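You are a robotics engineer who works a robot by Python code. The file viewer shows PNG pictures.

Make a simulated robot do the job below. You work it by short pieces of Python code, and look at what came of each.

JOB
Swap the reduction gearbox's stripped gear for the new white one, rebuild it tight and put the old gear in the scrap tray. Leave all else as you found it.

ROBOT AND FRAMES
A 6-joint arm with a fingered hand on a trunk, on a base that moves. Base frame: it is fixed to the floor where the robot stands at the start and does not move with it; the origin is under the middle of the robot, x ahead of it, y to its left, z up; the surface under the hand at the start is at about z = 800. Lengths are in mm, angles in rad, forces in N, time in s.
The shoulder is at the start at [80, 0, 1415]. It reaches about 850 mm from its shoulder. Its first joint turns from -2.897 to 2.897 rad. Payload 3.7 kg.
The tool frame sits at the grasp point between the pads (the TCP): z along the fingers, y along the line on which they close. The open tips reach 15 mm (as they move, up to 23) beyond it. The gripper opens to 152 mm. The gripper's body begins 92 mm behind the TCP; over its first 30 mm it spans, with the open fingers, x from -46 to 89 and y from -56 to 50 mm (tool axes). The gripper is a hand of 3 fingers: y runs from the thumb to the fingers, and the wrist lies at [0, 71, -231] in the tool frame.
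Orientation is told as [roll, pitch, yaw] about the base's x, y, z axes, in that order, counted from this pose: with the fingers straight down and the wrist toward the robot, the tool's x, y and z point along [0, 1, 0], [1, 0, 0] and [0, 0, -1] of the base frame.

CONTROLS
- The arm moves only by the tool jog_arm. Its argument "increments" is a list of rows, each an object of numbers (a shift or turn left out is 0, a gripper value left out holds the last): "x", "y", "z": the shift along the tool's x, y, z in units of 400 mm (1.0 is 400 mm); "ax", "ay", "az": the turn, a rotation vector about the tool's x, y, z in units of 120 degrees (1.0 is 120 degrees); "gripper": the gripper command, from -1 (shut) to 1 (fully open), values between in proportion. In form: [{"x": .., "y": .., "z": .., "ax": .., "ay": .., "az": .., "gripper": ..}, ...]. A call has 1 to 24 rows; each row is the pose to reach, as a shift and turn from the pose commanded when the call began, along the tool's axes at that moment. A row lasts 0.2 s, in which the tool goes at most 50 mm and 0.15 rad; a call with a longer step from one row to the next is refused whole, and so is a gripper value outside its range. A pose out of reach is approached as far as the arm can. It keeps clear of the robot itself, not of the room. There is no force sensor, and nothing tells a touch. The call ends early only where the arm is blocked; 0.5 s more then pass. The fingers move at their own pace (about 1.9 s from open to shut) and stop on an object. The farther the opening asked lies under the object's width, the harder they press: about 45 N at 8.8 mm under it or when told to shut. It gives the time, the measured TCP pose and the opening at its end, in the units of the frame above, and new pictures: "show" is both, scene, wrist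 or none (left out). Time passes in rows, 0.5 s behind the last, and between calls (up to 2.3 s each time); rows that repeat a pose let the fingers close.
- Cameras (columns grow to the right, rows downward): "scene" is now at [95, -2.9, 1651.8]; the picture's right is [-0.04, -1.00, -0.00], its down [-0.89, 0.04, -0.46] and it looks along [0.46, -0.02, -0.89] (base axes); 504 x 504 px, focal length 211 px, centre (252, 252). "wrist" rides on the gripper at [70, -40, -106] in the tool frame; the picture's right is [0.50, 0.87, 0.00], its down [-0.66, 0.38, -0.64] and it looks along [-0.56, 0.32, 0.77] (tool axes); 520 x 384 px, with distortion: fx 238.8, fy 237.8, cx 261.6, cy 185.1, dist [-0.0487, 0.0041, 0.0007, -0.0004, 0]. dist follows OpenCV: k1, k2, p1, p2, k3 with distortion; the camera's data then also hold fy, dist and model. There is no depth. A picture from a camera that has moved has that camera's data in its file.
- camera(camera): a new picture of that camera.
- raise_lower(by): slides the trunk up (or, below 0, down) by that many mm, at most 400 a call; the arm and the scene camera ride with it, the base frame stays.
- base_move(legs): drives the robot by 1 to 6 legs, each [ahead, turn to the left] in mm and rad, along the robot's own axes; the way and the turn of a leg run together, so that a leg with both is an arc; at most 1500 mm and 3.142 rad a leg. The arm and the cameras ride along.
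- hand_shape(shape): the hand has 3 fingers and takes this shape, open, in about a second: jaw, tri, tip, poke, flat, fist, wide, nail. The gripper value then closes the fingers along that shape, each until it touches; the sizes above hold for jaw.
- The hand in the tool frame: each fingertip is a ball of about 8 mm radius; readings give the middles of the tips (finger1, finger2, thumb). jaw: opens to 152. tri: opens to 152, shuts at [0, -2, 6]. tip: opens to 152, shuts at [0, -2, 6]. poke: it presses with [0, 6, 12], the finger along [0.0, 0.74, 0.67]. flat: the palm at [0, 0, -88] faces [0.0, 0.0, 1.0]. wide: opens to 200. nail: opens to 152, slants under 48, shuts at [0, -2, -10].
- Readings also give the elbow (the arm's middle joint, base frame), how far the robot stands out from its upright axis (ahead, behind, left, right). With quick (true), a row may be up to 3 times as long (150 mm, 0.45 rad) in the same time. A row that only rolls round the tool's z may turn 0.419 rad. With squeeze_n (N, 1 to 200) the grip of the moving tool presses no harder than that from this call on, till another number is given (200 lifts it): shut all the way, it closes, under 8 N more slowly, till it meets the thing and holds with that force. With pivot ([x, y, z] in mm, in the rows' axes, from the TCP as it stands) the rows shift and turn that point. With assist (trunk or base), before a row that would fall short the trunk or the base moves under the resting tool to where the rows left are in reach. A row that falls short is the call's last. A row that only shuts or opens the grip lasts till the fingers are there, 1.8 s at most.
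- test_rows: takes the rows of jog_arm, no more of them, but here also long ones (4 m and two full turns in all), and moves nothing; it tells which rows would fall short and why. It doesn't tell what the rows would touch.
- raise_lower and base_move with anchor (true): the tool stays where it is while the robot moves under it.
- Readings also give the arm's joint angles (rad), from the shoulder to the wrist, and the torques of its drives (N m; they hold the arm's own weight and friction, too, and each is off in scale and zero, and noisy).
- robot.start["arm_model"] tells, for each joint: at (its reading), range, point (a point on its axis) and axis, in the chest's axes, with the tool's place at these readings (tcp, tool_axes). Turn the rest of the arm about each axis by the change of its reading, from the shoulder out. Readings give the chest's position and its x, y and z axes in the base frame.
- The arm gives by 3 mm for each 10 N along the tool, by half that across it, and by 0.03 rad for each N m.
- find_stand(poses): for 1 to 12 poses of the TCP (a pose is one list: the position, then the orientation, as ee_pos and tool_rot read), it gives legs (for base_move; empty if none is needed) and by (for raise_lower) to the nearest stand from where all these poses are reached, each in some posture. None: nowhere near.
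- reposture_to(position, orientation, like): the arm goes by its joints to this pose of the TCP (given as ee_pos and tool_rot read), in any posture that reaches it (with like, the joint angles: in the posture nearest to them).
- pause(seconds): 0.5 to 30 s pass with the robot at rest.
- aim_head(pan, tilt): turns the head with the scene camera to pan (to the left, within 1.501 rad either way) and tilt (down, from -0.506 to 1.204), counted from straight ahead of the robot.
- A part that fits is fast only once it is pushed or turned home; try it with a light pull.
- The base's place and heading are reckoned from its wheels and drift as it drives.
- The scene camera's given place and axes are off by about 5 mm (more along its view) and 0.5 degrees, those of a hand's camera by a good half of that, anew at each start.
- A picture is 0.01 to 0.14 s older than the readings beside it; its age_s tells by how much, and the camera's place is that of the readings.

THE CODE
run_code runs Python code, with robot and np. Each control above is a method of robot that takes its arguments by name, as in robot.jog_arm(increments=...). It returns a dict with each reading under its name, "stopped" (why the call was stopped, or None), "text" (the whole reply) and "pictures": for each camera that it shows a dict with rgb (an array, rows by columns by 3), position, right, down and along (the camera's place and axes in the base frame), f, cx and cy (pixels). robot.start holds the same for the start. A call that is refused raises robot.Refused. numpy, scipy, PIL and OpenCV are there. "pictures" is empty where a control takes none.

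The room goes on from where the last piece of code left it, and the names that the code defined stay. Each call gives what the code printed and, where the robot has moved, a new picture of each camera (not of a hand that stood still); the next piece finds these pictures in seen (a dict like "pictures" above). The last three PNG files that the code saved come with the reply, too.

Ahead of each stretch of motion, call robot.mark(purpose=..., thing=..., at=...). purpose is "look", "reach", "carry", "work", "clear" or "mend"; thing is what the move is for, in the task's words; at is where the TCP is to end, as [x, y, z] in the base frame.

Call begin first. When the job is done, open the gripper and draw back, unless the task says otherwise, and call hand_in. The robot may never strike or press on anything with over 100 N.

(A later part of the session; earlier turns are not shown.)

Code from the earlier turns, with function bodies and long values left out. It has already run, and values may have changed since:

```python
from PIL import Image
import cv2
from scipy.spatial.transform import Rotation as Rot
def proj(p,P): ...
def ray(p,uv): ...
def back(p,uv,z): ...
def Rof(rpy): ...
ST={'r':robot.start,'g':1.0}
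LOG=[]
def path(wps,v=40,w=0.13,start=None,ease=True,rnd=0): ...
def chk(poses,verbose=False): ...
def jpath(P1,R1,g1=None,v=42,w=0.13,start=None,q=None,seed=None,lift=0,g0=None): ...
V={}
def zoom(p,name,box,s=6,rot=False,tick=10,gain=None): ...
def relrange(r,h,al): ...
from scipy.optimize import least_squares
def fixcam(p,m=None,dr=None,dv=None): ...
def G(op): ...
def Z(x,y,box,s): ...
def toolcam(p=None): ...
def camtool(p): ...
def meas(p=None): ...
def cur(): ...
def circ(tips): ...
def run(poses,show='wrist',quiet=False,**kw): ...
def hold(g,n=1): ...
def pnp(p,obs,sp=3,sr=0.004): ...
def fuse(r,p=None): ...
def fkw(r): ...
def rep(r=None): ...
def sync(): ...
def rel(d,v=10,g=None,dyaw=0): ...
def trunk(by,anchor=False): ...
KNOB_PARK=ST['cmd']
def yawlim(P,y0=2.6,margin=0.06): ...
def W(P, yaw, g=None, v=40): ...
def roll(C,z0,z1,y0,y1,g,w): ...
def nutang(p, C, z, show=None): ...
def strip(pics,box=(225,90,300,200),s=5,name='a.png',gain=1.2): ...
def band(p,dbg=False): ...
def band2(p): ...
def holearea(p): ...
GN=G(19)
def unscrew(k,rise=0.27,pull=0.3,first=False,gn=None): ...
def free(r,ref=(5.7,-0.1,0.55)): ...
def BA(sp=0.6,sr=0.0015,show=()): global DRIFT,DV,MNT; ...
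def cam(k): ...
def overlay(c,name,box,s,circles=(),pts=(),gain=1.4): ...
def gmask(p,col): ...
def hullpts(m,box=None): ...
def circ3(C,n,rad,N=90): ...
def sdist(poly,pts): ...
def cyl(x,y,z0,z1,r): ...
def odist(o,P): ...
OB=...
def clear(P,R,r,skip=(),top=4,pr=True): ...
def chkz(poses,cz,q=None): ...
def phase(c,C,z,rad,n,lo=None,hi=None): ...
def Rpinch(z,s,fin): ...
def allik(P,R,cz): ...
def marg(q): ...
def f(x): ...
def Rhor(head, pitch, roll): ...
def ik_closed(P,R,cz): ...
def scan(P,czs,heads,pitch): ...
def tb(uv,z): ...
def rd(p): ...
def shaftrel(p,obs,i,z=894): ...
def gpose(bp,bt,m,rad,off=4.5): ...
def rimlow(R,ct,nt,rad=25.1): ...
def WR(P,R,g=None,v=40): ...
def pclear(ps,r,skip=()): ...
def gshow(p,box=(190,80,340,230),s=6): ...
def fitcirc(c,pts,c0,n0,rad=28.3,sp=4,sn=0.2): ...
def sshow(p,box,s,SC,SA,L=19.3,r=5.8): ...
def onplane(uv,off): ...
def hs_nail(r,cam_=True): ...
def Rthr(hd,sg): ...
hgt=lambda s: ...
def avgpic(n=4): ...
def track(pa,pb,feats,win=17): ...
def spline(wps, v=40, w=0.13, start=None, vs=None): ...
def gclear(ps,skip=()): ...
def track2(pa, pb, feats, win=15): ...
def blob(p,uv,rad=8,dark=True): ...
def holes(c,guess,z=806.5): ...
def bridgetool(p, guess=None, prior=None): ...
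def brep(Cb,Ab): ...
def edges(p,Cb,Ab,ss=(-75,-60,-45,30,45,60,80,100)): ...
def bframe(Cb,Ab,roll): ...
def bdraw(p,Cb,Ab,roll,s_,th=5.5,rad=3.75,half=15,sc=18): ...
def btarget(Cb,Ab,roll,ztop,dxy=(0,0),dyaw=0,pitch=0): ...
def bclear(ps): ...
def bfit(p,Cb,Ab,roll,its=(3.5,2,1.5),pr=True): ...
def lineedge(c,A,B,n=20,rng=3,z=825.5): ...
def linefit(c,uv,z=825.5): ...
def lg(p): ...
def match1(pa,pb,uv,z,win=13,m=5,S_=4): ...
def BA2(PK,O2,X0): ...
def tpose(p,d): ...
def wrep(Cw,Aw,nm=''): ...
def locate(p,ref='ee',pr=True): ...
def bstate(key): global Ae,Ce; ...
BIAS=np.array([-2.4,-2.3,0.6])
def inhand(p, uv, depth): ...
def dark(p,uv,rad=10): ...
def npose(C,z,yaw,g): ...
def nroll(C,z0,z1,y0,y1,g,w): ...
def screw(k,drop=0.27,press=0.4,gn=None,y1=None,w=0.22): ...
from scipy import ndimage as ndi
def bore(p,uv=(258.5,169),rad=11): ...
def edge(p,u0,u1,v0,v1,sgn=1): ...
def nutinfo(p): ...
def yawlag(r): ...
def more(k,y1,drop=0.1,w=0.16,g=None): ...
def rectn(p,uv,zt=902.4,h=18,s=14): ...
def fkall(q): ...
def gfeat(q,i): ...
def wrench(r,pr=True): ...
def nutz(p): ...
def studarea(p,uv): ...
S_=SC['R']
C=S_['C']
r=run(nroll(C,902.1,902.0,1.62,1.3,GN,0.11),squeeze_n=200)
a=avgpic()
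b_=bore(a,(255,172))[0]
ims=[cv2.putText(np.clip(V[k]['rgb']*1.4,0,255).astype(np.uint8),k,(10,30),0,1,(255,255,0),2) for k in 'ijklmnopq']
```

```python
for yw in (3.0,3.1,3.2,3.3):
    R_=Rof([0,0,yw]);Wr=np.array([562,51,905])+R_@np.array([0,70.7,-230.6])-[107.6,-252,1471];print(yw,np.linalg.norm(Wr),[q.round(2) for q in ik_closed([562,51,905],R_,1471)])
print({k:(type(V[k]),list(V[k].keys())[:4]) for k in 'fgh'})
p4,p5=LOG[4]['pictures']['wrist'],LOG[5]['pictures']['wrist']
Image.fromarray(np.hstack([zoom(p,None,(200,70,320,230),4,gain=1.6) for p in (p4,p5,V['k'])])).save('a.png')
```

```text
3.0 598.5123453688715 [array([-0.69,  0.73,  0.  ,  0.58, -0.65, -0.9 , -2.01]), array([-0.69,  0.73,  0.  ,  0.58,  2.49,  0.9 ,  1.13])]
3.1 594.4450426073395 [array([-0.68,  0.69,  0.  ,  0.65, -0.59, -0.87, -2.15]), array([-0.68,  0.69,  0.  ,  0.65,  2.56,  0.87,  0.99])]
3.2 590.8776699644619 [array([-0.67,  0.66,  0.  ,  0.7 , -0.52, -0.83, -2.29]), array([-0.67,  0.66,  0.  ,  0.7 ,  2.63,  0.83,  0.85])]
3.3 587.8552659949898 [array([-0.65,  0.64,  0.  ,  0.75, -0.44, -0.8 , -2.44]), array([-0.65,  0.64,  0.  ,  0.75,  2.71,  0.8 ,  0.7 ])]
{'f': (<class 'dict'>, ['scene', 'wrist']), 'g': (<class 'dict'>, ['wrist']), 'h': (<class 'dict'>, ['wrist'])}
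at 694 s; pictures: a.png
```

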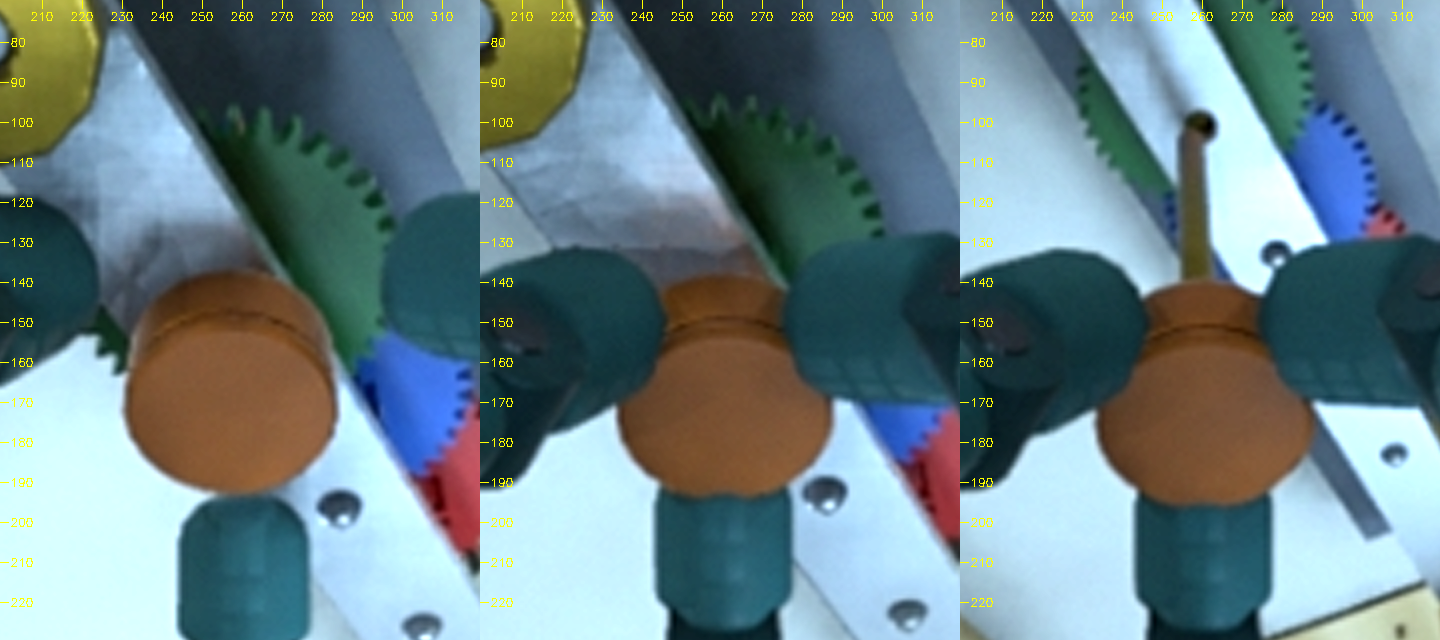

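```python
robot.mark(purpose='clear',thing='right nut',at=[439,-310,925])
P,R=cur()
r=run([(P+[0,0,1.0],R,ST['g']),(P+[0,0,1.0],R,G(46))],squeeze_n=200);print(circ(r['fingertips']))
OB['knob']=('c',562.2,51.2,890,908,14.5)
wps=[W([439.3,-311,925],1.34,G(46),14),W([448,-275,950],1.65,G(46),40),W([510,-90,955],2.6,G(46),45),W([553,28,950],3.1,G(46),28),W([562,51,932],3.2,G(46),8)]
ps=spline(wps,vs=[8,16,40,46,28,7],w=0.14)
print(len(ps),chk(ps)[:2],pclear(ps[1:],31,skip=('table',)))
```

```text
t 694.9 TCP [ 438.33 -311.31  904.66] err [-2.73 -2.13  2.26] rot err [-2.95  4.51 -3.77] fk err [-2.58 -1.63  2.94] [-3.56  4.48 -1.64] stop None
   gap 46.8 tips [[27.9, 15.5, 5.8], [-27.3, 16.2, 4.6], [0.2, -29.4, 5.8]] centre [0.12 1.64] r 31.0 world [ 438.65 -309.7   899.27] tq [0.37, 7.82, 1.17, 4.67, -0.41, -0.14, 0.07] chest 1471.2
(array([0.12, 1.64]), np.float64(31.043982251593615))
17 ([], np.float64(0.13)) (0, (14.7, 'nutR', 'th0.0.0'))
at 695 s; pictures: scene, wrist
```

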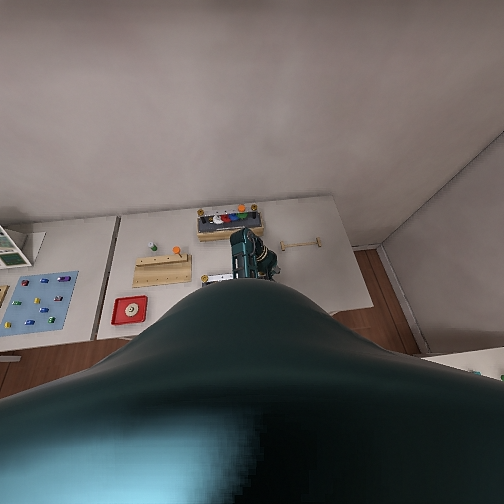

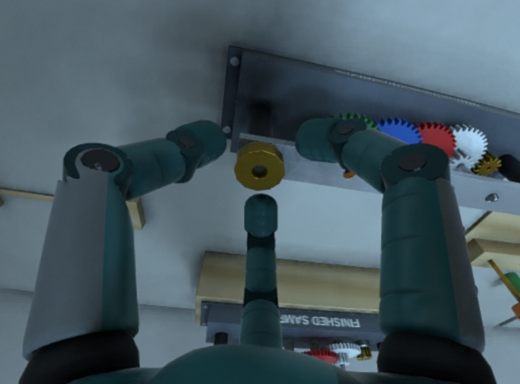

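```python
V['nr_end']=avgpic()
robot.mark(purpose='reach',thing='output shaft with the orange knob',at=[562,51,932])
r=run(ps,squeeze_n=200);a=avgpic();V['kn0']=a
Image.fromarray(np.hstack([zoom(a,None,(200,70,320,230),6,gain=1.5),zoom(V['q'],None,(200,70,320,230),6,gain=1.5)])).save('a.png')
```

```text
t 699.3 TCP [563.89  50.49 931.8 ] err [-0.51 -2.81  0.4 ] rot err [-1.01  7.78 -7.84] fk err [-1.71 -2.86  0.38] [-2.09  7.65 -6.64] stop None
   gap 45.8 tips [[27.3, 16.0, 5.8], [-27.0, 15.8, 6.5], [0.3, -30.8, 5.7]] centre [0.21 0.44] r 31.2 world [563.43  50.28 925.8 ] tq [0.72, 14.37, 1.07, 5.41, -0.25, 0.48, 0.05] chest 1471.2
at 699 s; pictures: scene, wrist, a.png
```

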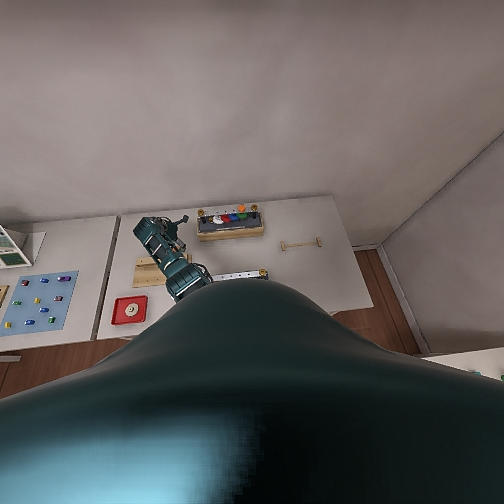

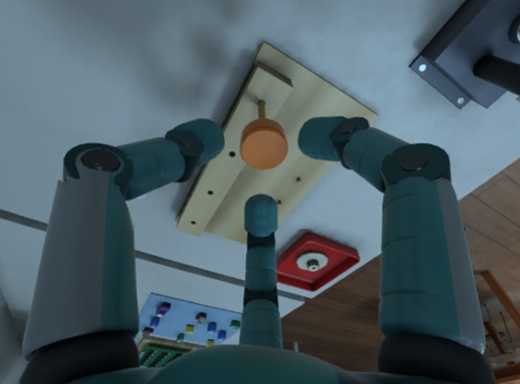

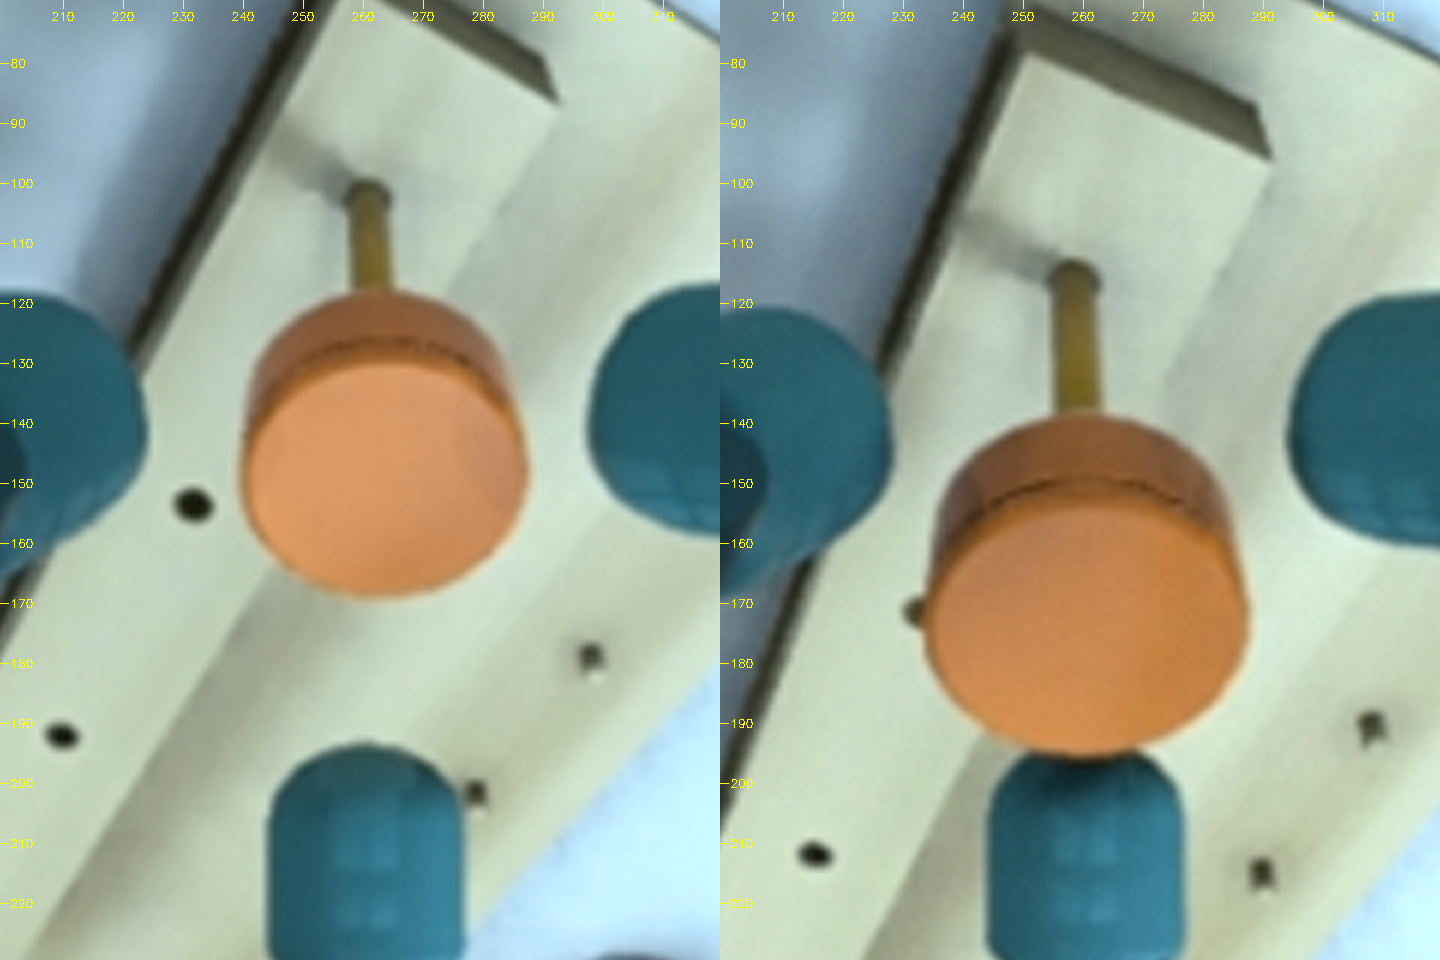

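```python
def orange(p,box=(215,105,310,215)):
    S=4;im=zoom(p,None,box,S,tick=0).astype(float);m=(im[...,0]-im[...,1])/(im.sum(2)+30)>0.10
    lab,n=ndi.label(m);k=np.argmax(np.bincount(lab.ravel())[1:])+1;m=ndi.binary_fill_holes(lab==k)
    ys,xs=np.nonzero(m);return (np.array([xs.min(),xs.max()+1,ys.min(),ys.max()+1])/S+[box[0],box[0],box[1],box[1]]-0.5)
for k,p in (('kn0',a),('q',V['q']),('p4',p4),('p5',p5),('k',V['k'])):print(k,orange(p))
FK=[((231.7,153.7),831),((209.7,192),831),((292.5,87),831),((298,179),808),((278.7,201.5),808),((378,116),805.7),((263,41),805.7)]
Pq,Rq,cq,dbg=track2(a,V['q'],FK);print(Pq,camtool(V['q'])[0],dbg)
ca=fixcam(a)
def tri2(c1,u1,c2,u2):
    A_=0;b_=0
    for c,u in((c1,u1),(c2,u2)):
        d=ray(c,u);d=d/np.linalg.norm(d);M=np.eye(3)-np.outer(d,d);A_=A_+M;b_=b_+M@c['position']
    return np.linalg.solve(A_,b_)
# fit circle (top rim) to extreme points
def rimfit(obs):
    t=np.linspace(0,2*np.pi,361)
    def f(x):
        out=[]
        for c,(l,rr,tp,bt) in obs:
            uv=proj(c,np.c_[x[0]+x[3]*np.cos(t),x[1]+x[3]*np.sin(t),np.full_like(t,x[2])]);out+=[uv[:,0].min()-l,uv[:,0].max()-rr,uv[:,1].min()-tp,uv[:,1].max()-bt]
        return out
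    s=least_squares(f,[562,51,906,14]);return s.x,s.fun
print(rimfit([(ca,(239.4,287.5,129.8,169.3)),(cq,(233.4,287.8,153.2,196))]))
print('hole',back(ca,(260.6,102.6),831))
```

```text
kn0 [240.25 286.75 118.25 168.25]
q [233. 287. 139. 196.]
p4 [231.75 282.75 138.   192.  ]
p5 [235.   286.5  138.25 192.75]
k [234.75 287.   140.25 194.75]
[562.84  48.3  907.5 ] [561.66  48.78 907.21] ([0.61, 1.0, 0.99, 0.98, 0.62, 0.99, 0.95], [[0.0, 0.1], [-0.5, -0.1], [-0.0, -0.0], [0.1, -0.0], [0.2, 0.0]])
(array([560.65,  51.81, 906.5 ,  14.92]), array([ 0.14, -0.33, -0.61,  0.47,  0.23, -0.05,  0.15,  0.  ]))
hole [563.22  51.26 831.  ]
at 699 s; pictures: none, as the robot has not moved
```

```python
robot.mark(purpose='reach',thing='output shaft with the orange knob',at=[562.8,51.4,906.7])
P,R=cur();Pa,Ra=camtool(a)
Rn_=Rot.from_rotvec([0,-0.004,0]).as_matrix()@R
d=np.array([562.8,51.4,906.6])-Pa;print(d)
ps=path([(P+d*[1,1,0.45],Rn_,None,12),(P+d*[1,1,0.8],Rn_,None,9),(P+d,Rn_,None,5)]);print(chk(ps)[:2])
r=run(ps,squeeze_n=200);a=avgpic();V['kn1']=a;print(orange(a))
zoom(a,'a.png',(200,70,320,230),6,gain=1.5);
```

```text
[ -1.09   0.91 -25.2 ]
([], np.float64(0.07))
t 700.4 TCP [562.77  52.97 906.67] err [-0.55 -1.24  0.46] rot err [-0.98  2.17  1.67] fk err [-1.08 -2.33  0.86] [-1.    2.99  1.88] stop None
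   gap 45.8 tips [[27.3, 16.0, 5.8], [-27.0, 15.8, 6.5], [0.3, -30.8, 5.7]] centre [0.21 0.44] r 31.2 world [562.37  52.75 900.66] tq [0.53, 13.72, 1.03, 5.31, -0.27, 0.27, 0.09] chest 1471.2
[237.5  291.75 135.5  191.75]
at 700 s; pictures: scene, wrist, a.png
```

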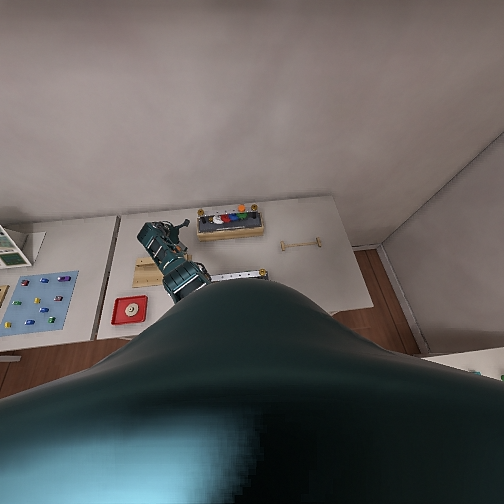

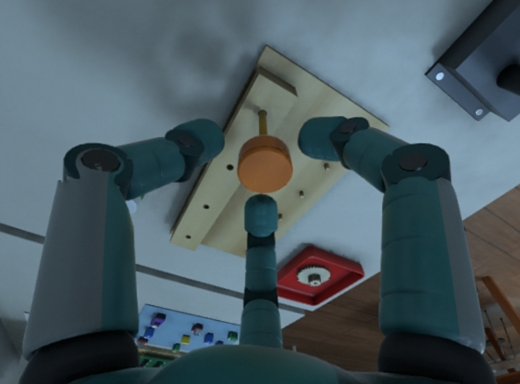

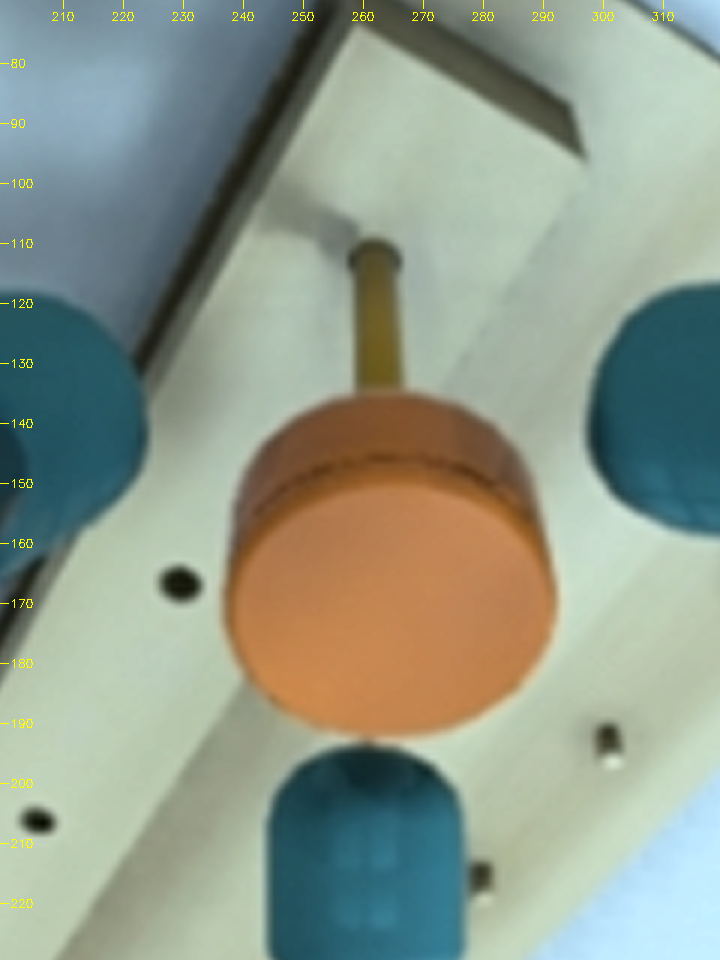

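```python
Pa,Ra=camtool(a)
h=inhand(a,(262,112.7),Pa[2]-831);kt=inhand(a,(264.6,169.3),Pa[2]-906.5)
print('hole in hand',h,'knob top in hand',kt,'world',Pa+Ra@h,Pa+Ra@kt)
print('pix of axis',proj(fixcam(a),[Pa+Ra@[0,0,z] for z in (0,16,75.6,97)]))
```

```text
hole in hand [ 1.3   0.49 75.67] knob top in hand [2.3  1.52 0.17] world [562.72  51.79 831.  ] [561.39  50.59 906.49]
pix of axis [[260.01 171.34]
 [260.19 155.15]
 [260.64 113.82]
 [260.75 103.6 ]]
at 700 s; pictures: none, as the robot has not moved
```

```python
P,R=cur();P1=P+[0.1,-2.1,0]
r=run([(P1,R,G(42)),(P1,R,G(19))],squeeze_n=30);wrench(r);a=avgpic();V['kn2']=a;print(orange(a))
Image.fromarray(np.hstack([zoom(a,None,(200,70,320,230),6,gain=1.5),zoom(V['p'],None,(200,70,320,230),6,gain=1.5)])).save('a.png')
```

```text
t 701.7 TCP [562.37  49.68 906.32] err [-1.04 -2.43  0.12] rot err [-2.7   3.09  0.89] fk err [-0.65 -2.77  1.1 ] [-1.32  1.35  0.25] stop None
   gap 28.6 tips [[16.2, 8.7, 4.6], [-18.3, 10.1, 5.0], [-0.1, -18.4, 3.6]] centre [-1.4   0.83] r 19.3 world [561.47  51.03 901.92] tq [0.38, 14.77, 1.0, 5.24, -0.24, 0.44, 0.02] chest 1471.2
   hand exerts F [0.4 0.2 1. ] M [-0.03  0.21  0.07]
[234.25 288.   140.25 196.  ]
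at 702 s; pictures: scene, wrist, a.png
```

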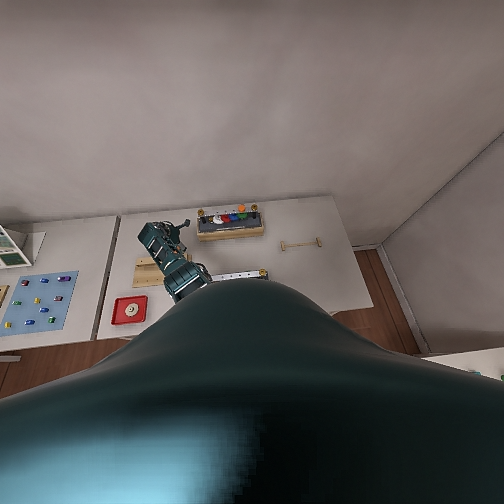

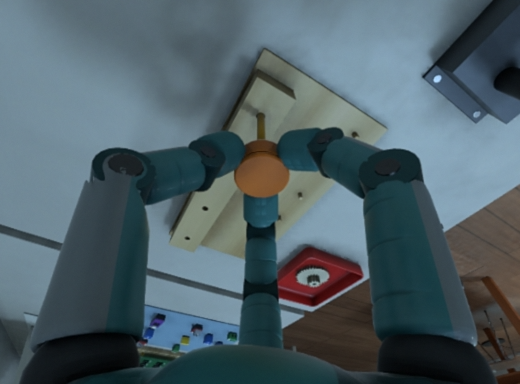

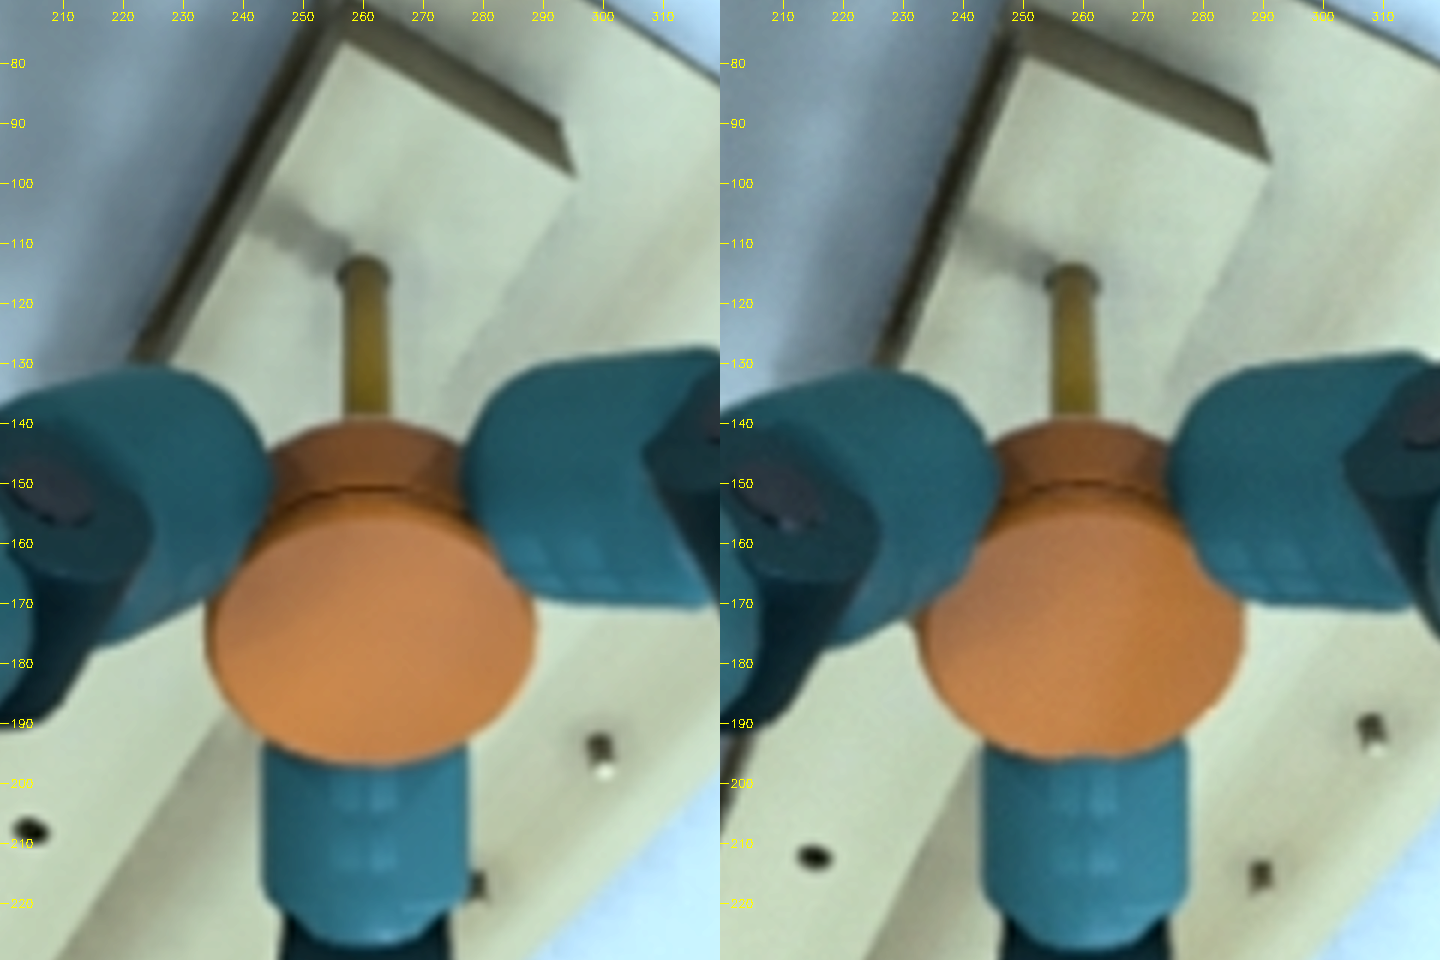

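```python
Pa,Ra=camtool(a);print('hole',inhand(a,(260.0,115.7),Pa[2]-831),'top',inhand(a,(261.1,174.6),Pa[2]-906.5))
robot.mark(purpose='carry',thing='output shaft with the orange knob',at=[435.7,-255.4,1000])
P,R=cur()
up=path([(P+[0,0,8],R,None,8),(P+[0,0,32],R,None,12)])
wps=[(P+[-1,-2,62],R,None,25),W([548,15,1008],3.08,None,35),W([490,-125,1018],2.62,None,42),W([442,-240,1012],2.22,None,20),W([435.7,-255.4,1000],2.16,None,6)]
ps=up+spline(wps,start=up[-1][:2],vs=[14,26,36,42,20,5],w=0.12)
print(len(ps),chk(ps)[:2],pclear(ps,19,skip=('table','knob','knobshaft')))
for p in ps:print((p[0]+BIAS).round(1),end=' ')
r=run(ps,squeeze_n=30);a=avgpic(6);V['kn3']=a;print(orange(a))
Image.fromarray(np.hstack([zoom(a,None,(215,55,305,205),7,gain=1.3),zoom(V['k'],None,(215,55,305,205),7,gain=1.3)])).save('a.png')
```

```text
hole [-1.51  0.29 75.32] top [-1.53  1.55 -0.18]
17 ([], np.float64(0.16)) (0, (56.0, 'sample', 'cam'))
[561.   49.8 914.8] [561.   49.8 926.8] [561.   49.8 938.8] [560.7  49.2 955.2] [558.9  44.9 978.3] [ 552.7   27.6 1001. ] [ 541.8   -1.  1010.7] [ 528.2  -34.2 1014.4] [ 513.6  -68.8 1016.7] [ 498.5 -104.8 1017.8] [ 483.8 -139.9 1017.9] [ 470.3 -172.  1017.2] [ 458.9 -199.3 1015.9] [ 449.4 -222.2 1014.1] [ 441.4 -241.3 1011.7] [ 437.5 -250.9 1004.4] [ 435.7 -255.4 1000. ] t 705.6 TCP [ 436.88 -254.54 1000.86] err [-1.22 -1.44  1.46] rot err [-2.06  4.71 -0.41] fk err [-1.98 -1.57  2.25] [-1.92  6.35  0.55] stop None
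   gap 29.1 tips [[16.2, 8.7, 4.6], [-18.3, 10.1, 5.0], [-0.1, -18.4, 3.6]] centre [-1.4   0.83] r 19.3 world [ 437.57 -253.06  996.46] tq [-0.07, 6.2, 1.13, 5.34, -0.47, 0.34, 0.11] chest 1471.2
[234.5  287.75 141.   196.75]
at 706 s; pictures: scene, wrist, a.png
```

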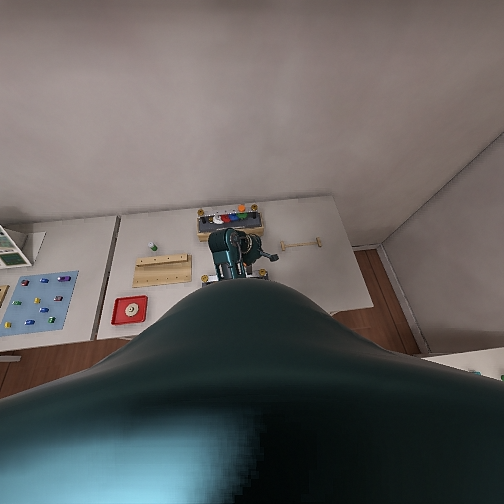

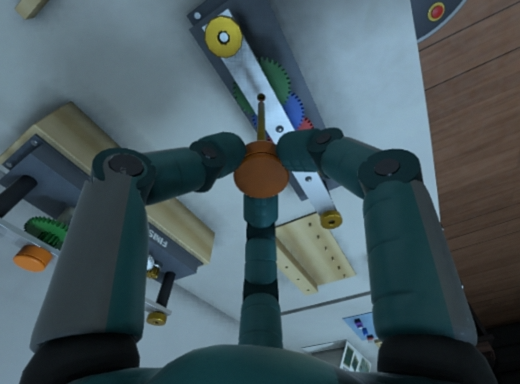

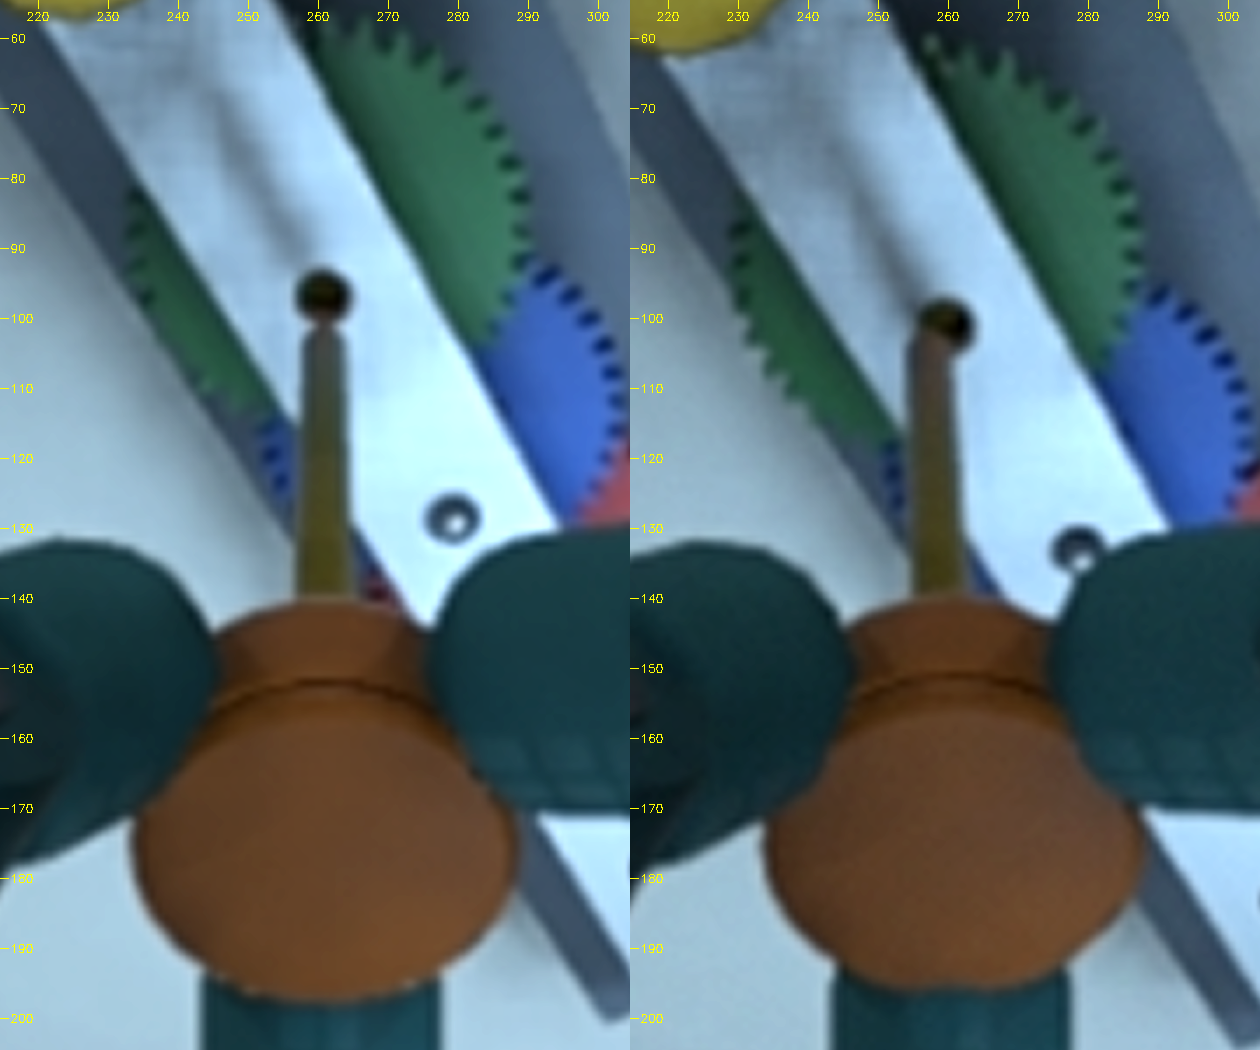

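```python
c=fixcam(a);Pa,Ra=camtool(a)
hw=back(c,(260.8,96.8),890.4);print('hole world',hw,'in hand',Ra.T@(hw-Pa))
print('s3',back(c,(279.2,128.6),890.4), 'nutR',back(c,(224,36.5),902.4))
for dz in (75.3,96,99,102,105):
    print(dz,proj(c,Pa+Ra@[-1.5,0.3-(dz-75)*0.0165,dz])[0],Pa+Ra@[-1.5,0.3-(dz-75)*0.0165,dz])
ck=fixcam(V['k']);Pk,Rk=camtool(V['k']);hk=back(ck,(259.6,101),890.4);print('k hole',hk,Rk.T@(hk-Pk),Pk)
im1=overlay(c,None,np.array((225,50,300,125)),9,circles=[(hw[0],hw[1],890.4,3.9),(hw[0],hw[1],869.3,28.3)],gain=1.5)
im2=overlay(ck,None,np.array((225,54,300,129)),9,circles=[(hk[0],hk[1],890.4,3.9),(hk[0],hk[1],869.3,28.3)],gain=1.5)
Image.fromarray(np.hstack([im1,im2])).save('a.png')
Image.fromarray(np.hstack([zoom(a,None,(248,86,274,116),22,gain=1.3,tick=2),zoom(V['l'],None,(246,90,272,120),22,gain=1.3,tick=2)])).save('b.png')
```

```text
hole world [ 436.21 -255.4   890.4 ] in hand [  0.94  -0.53 110.46]
s3 [ 434.12 -219.35  890.4 ] nutR [ 438.3  -311.51  902.4 ]
75.3 [260.03 115.72] [ 437.83 -253.38  925.57]
96 [259.84 105.5 ] [ 437.98 -253.65  904.87]
99 [259.82 104.16] [ 438.01 -253.69  901.87]
102 [259.79 102.84] [ 438.03 -253.72  898.87]
105 [259.77 101.55] [ 438.05 -253.76  895.87]
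k hole [ 435.4  -256.74  890.4 ] [ -0.63  -0.83 103.43] [ 434.54 -256.46  993.84]
at 706 s; pictures: a.png, b.png
```

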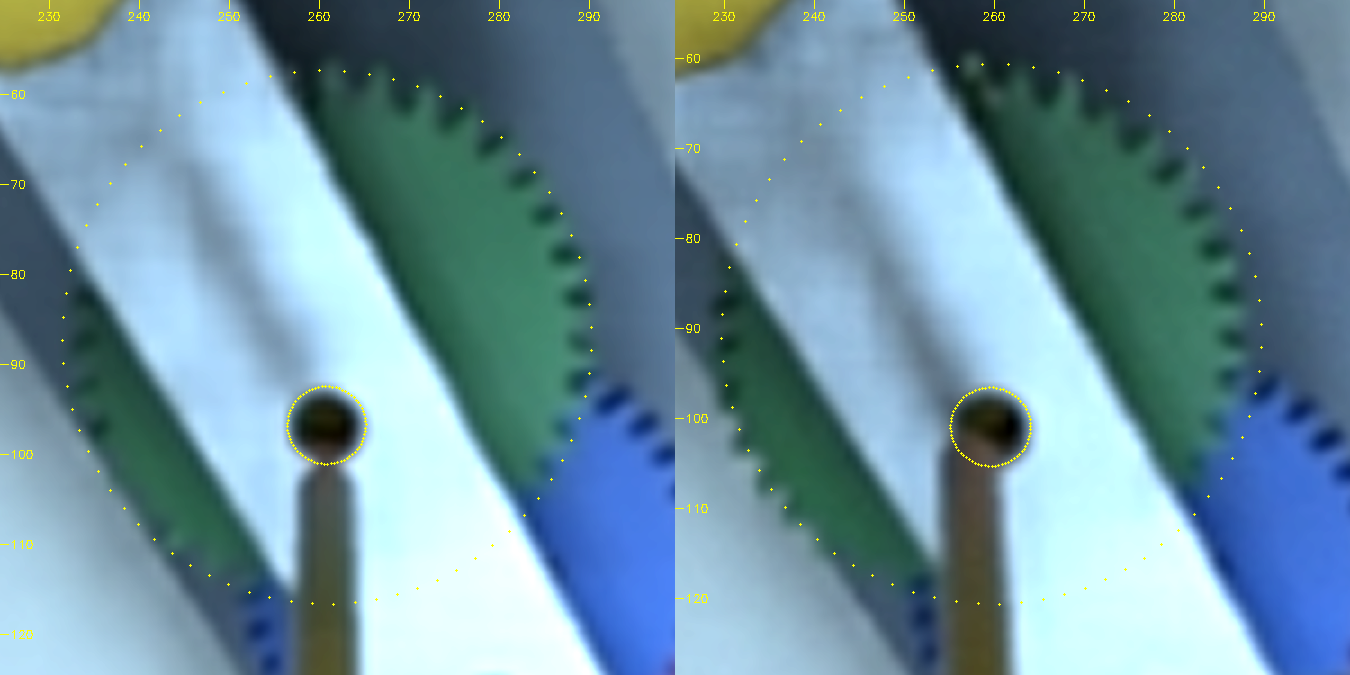

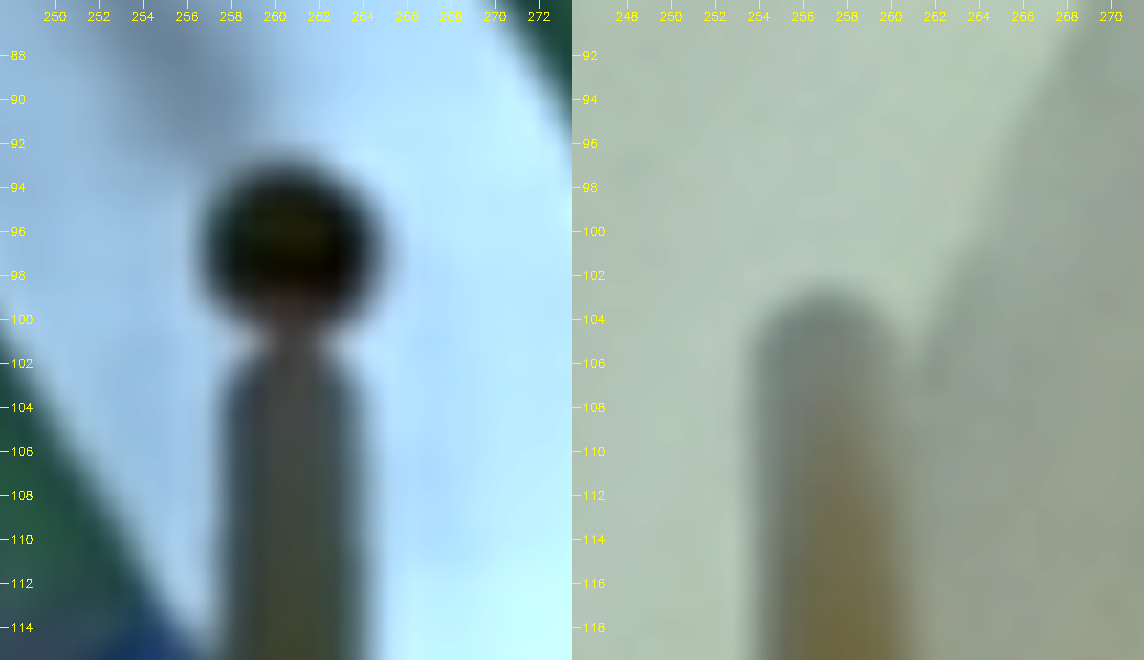

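```python
def shadowfit(p,v0,v1,u0,u1):
    g=ndi.gaussian_filter(p['rgb'].astype(float)[:,:,:2].mean(2),(0.7,0.7));pts=[]
    for v in range(v0,v1+1):
        uc=u0+(u1-u0)*(v-v0)/(v1-v0);us=np.arange(int(round(uc))-7,int(round(uc))+8);y=g[v,us]
        f=lambda x:x[0]+x[1]*(us-uc)-x[2]*np.exp(-(us-x[3])**2/(2*x[4]**2))-y
        s=least_squares(f,[y.max(),0,30,uc,2.5]);pts.append((s.x[3],v,s.x[2],s.x[4]))
    return np.array(pts)
def shaftline(p,v0,v1,uc):
    g=p['rgb'].astype(float)[:,:,2];out=[]
    for v in range(v0,v1+1):
        us=np.arange(uc-7,uc+8);y=g[v,us];d=np.gradient(y);i=np.argmin(d);j=np.argmax(d)
        sp=lambda k:us[k]+0.5*(d[k-1]-d[k+1])/(d[k-1]-2*d[k]+d[k+1]);out.append(((sp(i)+sp(j))/2,v,sp(j)-sp(i)))
    return np.array(out)
sp_=shadowfit(a,70,87,245,255.5);print(sp_.round(1))
sl_=shaftline(a,105,113,261);print(sl_.round(2))
k1=np.polyfit(sp_[:,1],sp_[:,0],1);u_=sl_[:,0].mean();v_=(u_-k1[1])/k1[0];print('pierce',u_,v_,back(c,(u_,v_),890.4),'hole',hw)
g=a['rgb'].astype(float).mean(2);sub=np.clip(150-g[91:100,254:268],0,None);print('hole u',(sub.sum(0)@np.arange(254,268))/sub.sum())
```

```text
[[246.4  70.   32.    2.8]
 [246.8  71.   33.7   2.8]
 [247.2  72.   35.2   2.9]
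 [247.6  73.   37.6   3. ]
 [248.   74.   40.    3. ]
 [248.6  75.   44.3   3.1]
 [249.   76.   47.3   3.2]
 [249.4  77.   47.8   3.2]
 [249.7  78.   49.6   3.4]
 [250.1  79.   51.7   3.6]
 [250.7  80.   49.    3.4]
 [251.3  81.   47.6   3.4]
 [251.9  82.   45.9   3.3]
 [252.4  83.   42.7   3.2]
 [253.1  84.   41.2   3.3]
 [253.9  85.   42.6   3.4]
 [254.6  86.   45.8   3.5]
 [255.2  87.   47.7   3.4]]
[[260.78 105.     6.28]
 [260.81 106.     6.3 ]
 [260.84 107.     6.34]
 [260.86 108.     6.33]
 [260.84 109.     6.36]
 [260.78 110.     6.53]
 [260.82 111.     6.7 ]
 [255.9  112.    -3.27]
 [260.93 113.     6.58]]
pierce 260.2828227304933 98.10209513043303 [ 437.15 -254.55  890.4 ] hole [ 436.21 -255.4   890.4 ]
hole u 260.21201169279834
at 706 s; pictures: none, as the robot has not moved
```

```python
xp=back(c,(260.8,99.2),890.4);xt=Pa+Ra@inhand(a,(261.1,175.2),-0.2);ax=(xp-xt)/np.linalg.norm(xp-xt);print('pierce',xp,'top',xt,'axis',ax)
rv=np.cross(ax,[0,0,-1.]);print('rot',rv*1000)
tgt=hw+[-0.3,-0.1,0]
Rc_=Rot.from_rotvec(rv).as_matrix();P,R=cur()
# rotate about the pierce point, then shift it on the target
Pnew=tgt+Rc_@(Pa-xp);dP=Pnew-Pa;print(dP)
robot.mark(purpose='carry',thing='output shaft with the orange knob',at=(Pnew+[0,0,-5]).tolist())
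ps=path([(P+dP+[0,0,-2.5],Rc_@R,None,3),(P+dP+[0,0,-5],Rc_@R,None,3)])
r=run(ps,squeeze_n=30);wrench(r);a=avgpic(6);V['kn4']=a
Image.fromarray(np.hstack([zoom(a,None,(225,60,295,130),9,gain=1.3),zoom(a,None,(248,86,274,112),630/26,gain=1.3,tick=2)[:630,:630]])).save('a.png')
```

```text
pierce [ 437.19 -253.44  890.4 ] top [ 437.46 -252.05 1001.07] axis [-0.   -0.01 -1.  ]
rot [12.61 -2.52  0.  ]
[-1.56 -3.45 -0.02]
t 706.7 TCP [ 435.91 -258.01  995.83] err [-0.63 -1.46  1.46] rot err [-5.26  6.82 -0.77] fk err [-1.15 -2.01  2.2 ] [-6.72  5.55 -0.71] stop None
   gap 28.9 tips [[16.2, 8.7, 4.6], [-18.3, 10.3, 3.5], [-0.1, -18.4, 3.6]] centre [-1.45  0.86] r 19.3 world [ 436.63 -256.45  991.95] tq [0.44, 5.67, 1.19, 4.82, -0.37, 0.37, 0.05] chest 1471.2
   hand exerts F [ 0.3 -0.3 -1.9] M [-0.02  0.01  0.02]
at 707 s; pictures: scene, wrist, a.png
```

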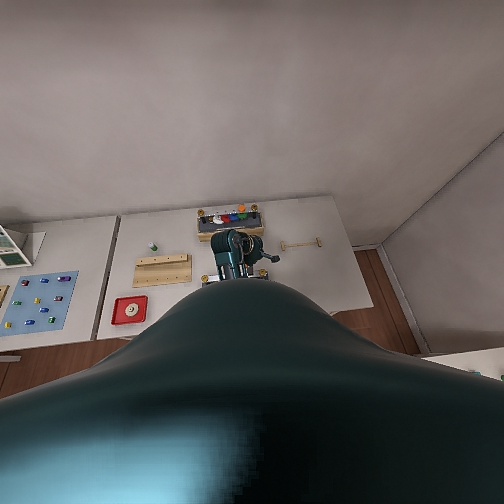

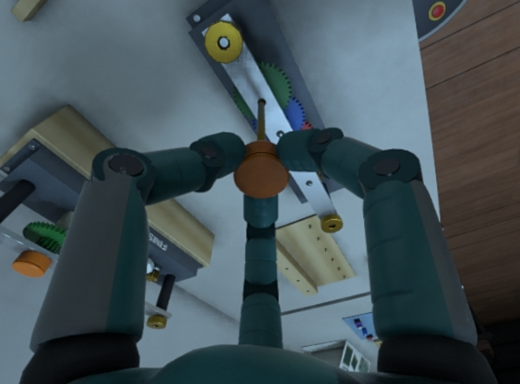

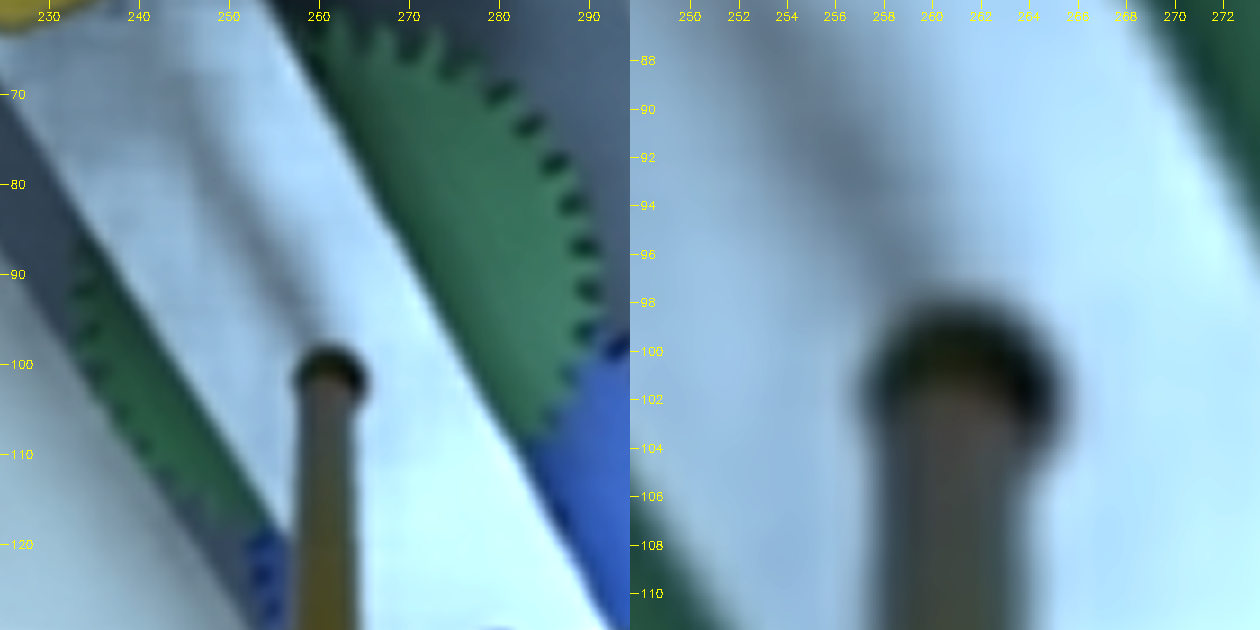

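```python
robot.mark(purpose='carry',thing='output shaft with the orange knob',at=[435.9,-257.2,909])
r=run(rel([0.1,-0.15,-8],v=3),squeeze_n=30);w_=wrench(r);a=avgpic();V['kn5']=a;print(orange(a))
ims=[zoom(a,None,(225,65,295,145),8,gain=1.3)]
e=camtool(a)[0][2]-cur()[0][2]
if e<2.6 and w_[2]>-7:
    r=run(rel([0,0,-9],v=3),squeeze_n=30);w_=wrench(r);a=avgpic();V['kn6']=a;print(orange(a));ims.append(zoom(a,None,(225,65,295,145),8,gain=1.3))
Image.fromarray(np.hstack(ims)).save('a.png')
```

```text
t 707.8 TCP [ 435.84 -257.68  987.39] err [-0.8  -0.98  1.01] rot err [-5.67  7.94 -0.24] fk err [-0.76 -1.91  2.51] [-7.38  5.3   0.05] stop None
   gap 28.9 tips [[16.2, 8.7, 4.6], [-18.3, 10.3, 3.5], [-0.1, -18.4, 3.6]] centre [-1.45  0.86] r 19.3 world [ 436.55 -256.11  983.5 ] tq [0.42, 5.81, 1.02, 5.42, -0.46, 0.3, 0.11] chest 1471.2
   hand exerts F [-0.6 -0.   0. ] M [-0.01 -0.11 -0.05]
[234.5  287.75 141.   196.75]
t 708.9 TCP [ 435.44 -259.41  978.97] err [-1.2  -2.71  1.59] rot err [-5.63  7.26  0.12] fk err [-0.88 -1.94  2.29] [-6.38  5.9   1.35] stop None
   gap 28.6 tips [[16.2, 8.7, 4.6], [-18.3, 10.3, 3.5], [-0.1, -18.4, 3.6]] centre [-1.45  0.86] r 19.3 world [ 436.16 -257.84  975.08] tq [-0.21, 5.5, 1.16, 5.42, -0.47, 0.36, 0.11] chest 1471.2
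   hand exerts F [-1.   1.5 -0.3] M [-0.38 -0.27 -0.04]
[234.25 287.   140.75 196.75]
at 709 s; pictures: scene, wrist, a.png
```

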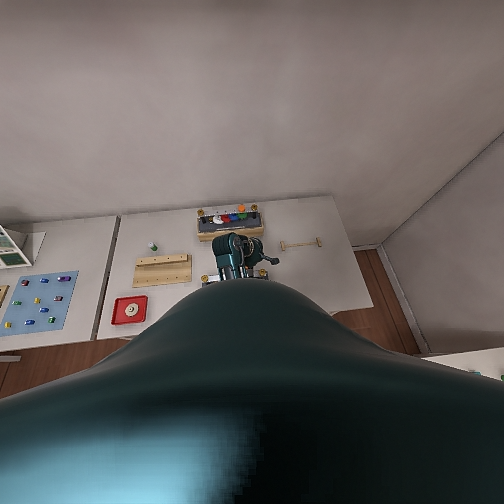

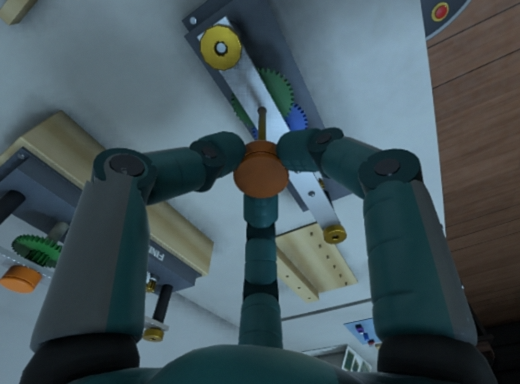

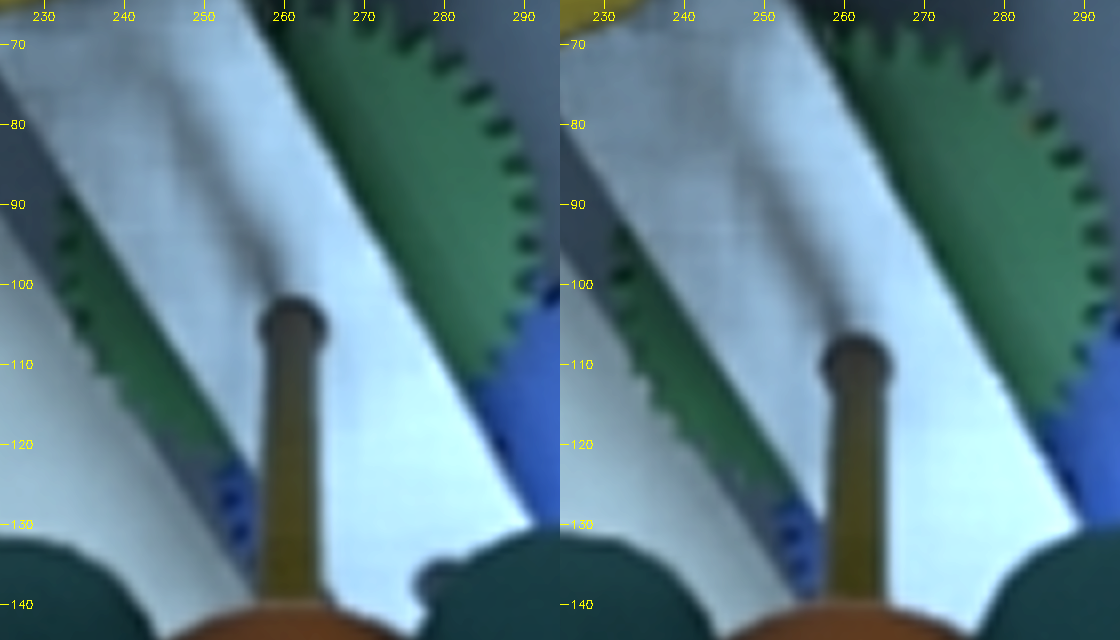

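```python
r=run(rel([0,0.2,-20],v=4),squeeze_n=30);w_=wrench(r);a=avgpic();V['kn7']=a;print(orange(a))
ims=[zoom(a,None,(220,70,300,160),7,gain=1.3)]
e=camtool(a)[0][2]-cur()[0][2]
if e<3 and w_[2]>-7:
    r=run(rel([0,0,-26],v=6.5),squeeze_n=30);w_=wrench(r);a=avgpic();V['kn8']=a;print(orange(a));ims.append(zoom(a,None,(220,70,300,160),7,gain=1.3))
Image.fromarray(np.hstack(ims)).save('a.png')
```

```text
t 710.6 TCP [ 434.92 -258.27  958.67] err [-1.72 -1.77  1.29] rot err [-5.64  7.15 -0.13] fk err [-1.72 -2.29  2.33] [-7.86  7.32  0.91] stop None
   gap 28.8 tips [[16.2, 8.7, 4.6], [-18.3, 10.3, 3.5], [-0.1, -18.4, 3.6]] centre [-1.45  0.86] r 19.3 world [ 435.64 -256.71  954.78] tq [0.23, 5.4, 1.15, 5.71, -0.41, 0.35, 0.08] chest 1471.2
   hand exerts F [-1.1  0.2  0.4] M [ 0.   -0.25  0.06]
[234.5  287.   140.75 196.75]
t 711.9 TCP [ 435.47 -258.7   932.97] err [-1.17 -2.2   1.59] rot err [-5.33  7.83 -0.5 ] fk err [-1.72 -2.1   2.92] [-6.64  6.35 -0.75] stop None
   gap 28.7 tips [[16.2, 8.7, 4.6], [-18.3, 10.3, 3.5], [-0.1, -18.4, 3.6]] centre [-1.45  0.86] r 19.3 world [ 436.19 -257.13  929.08] tq [0.44, 5.14, 1.02, 5.86, -0.46, 0.27, 0.03] chest 1471.2
   hand exerts F [-1.6 -0.4  1.2] M [ 0.14 -0.26  0.11]
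[234.5  287.   140.75 196.75]
at 712 s; pictures: scene, wrist, a.png
```

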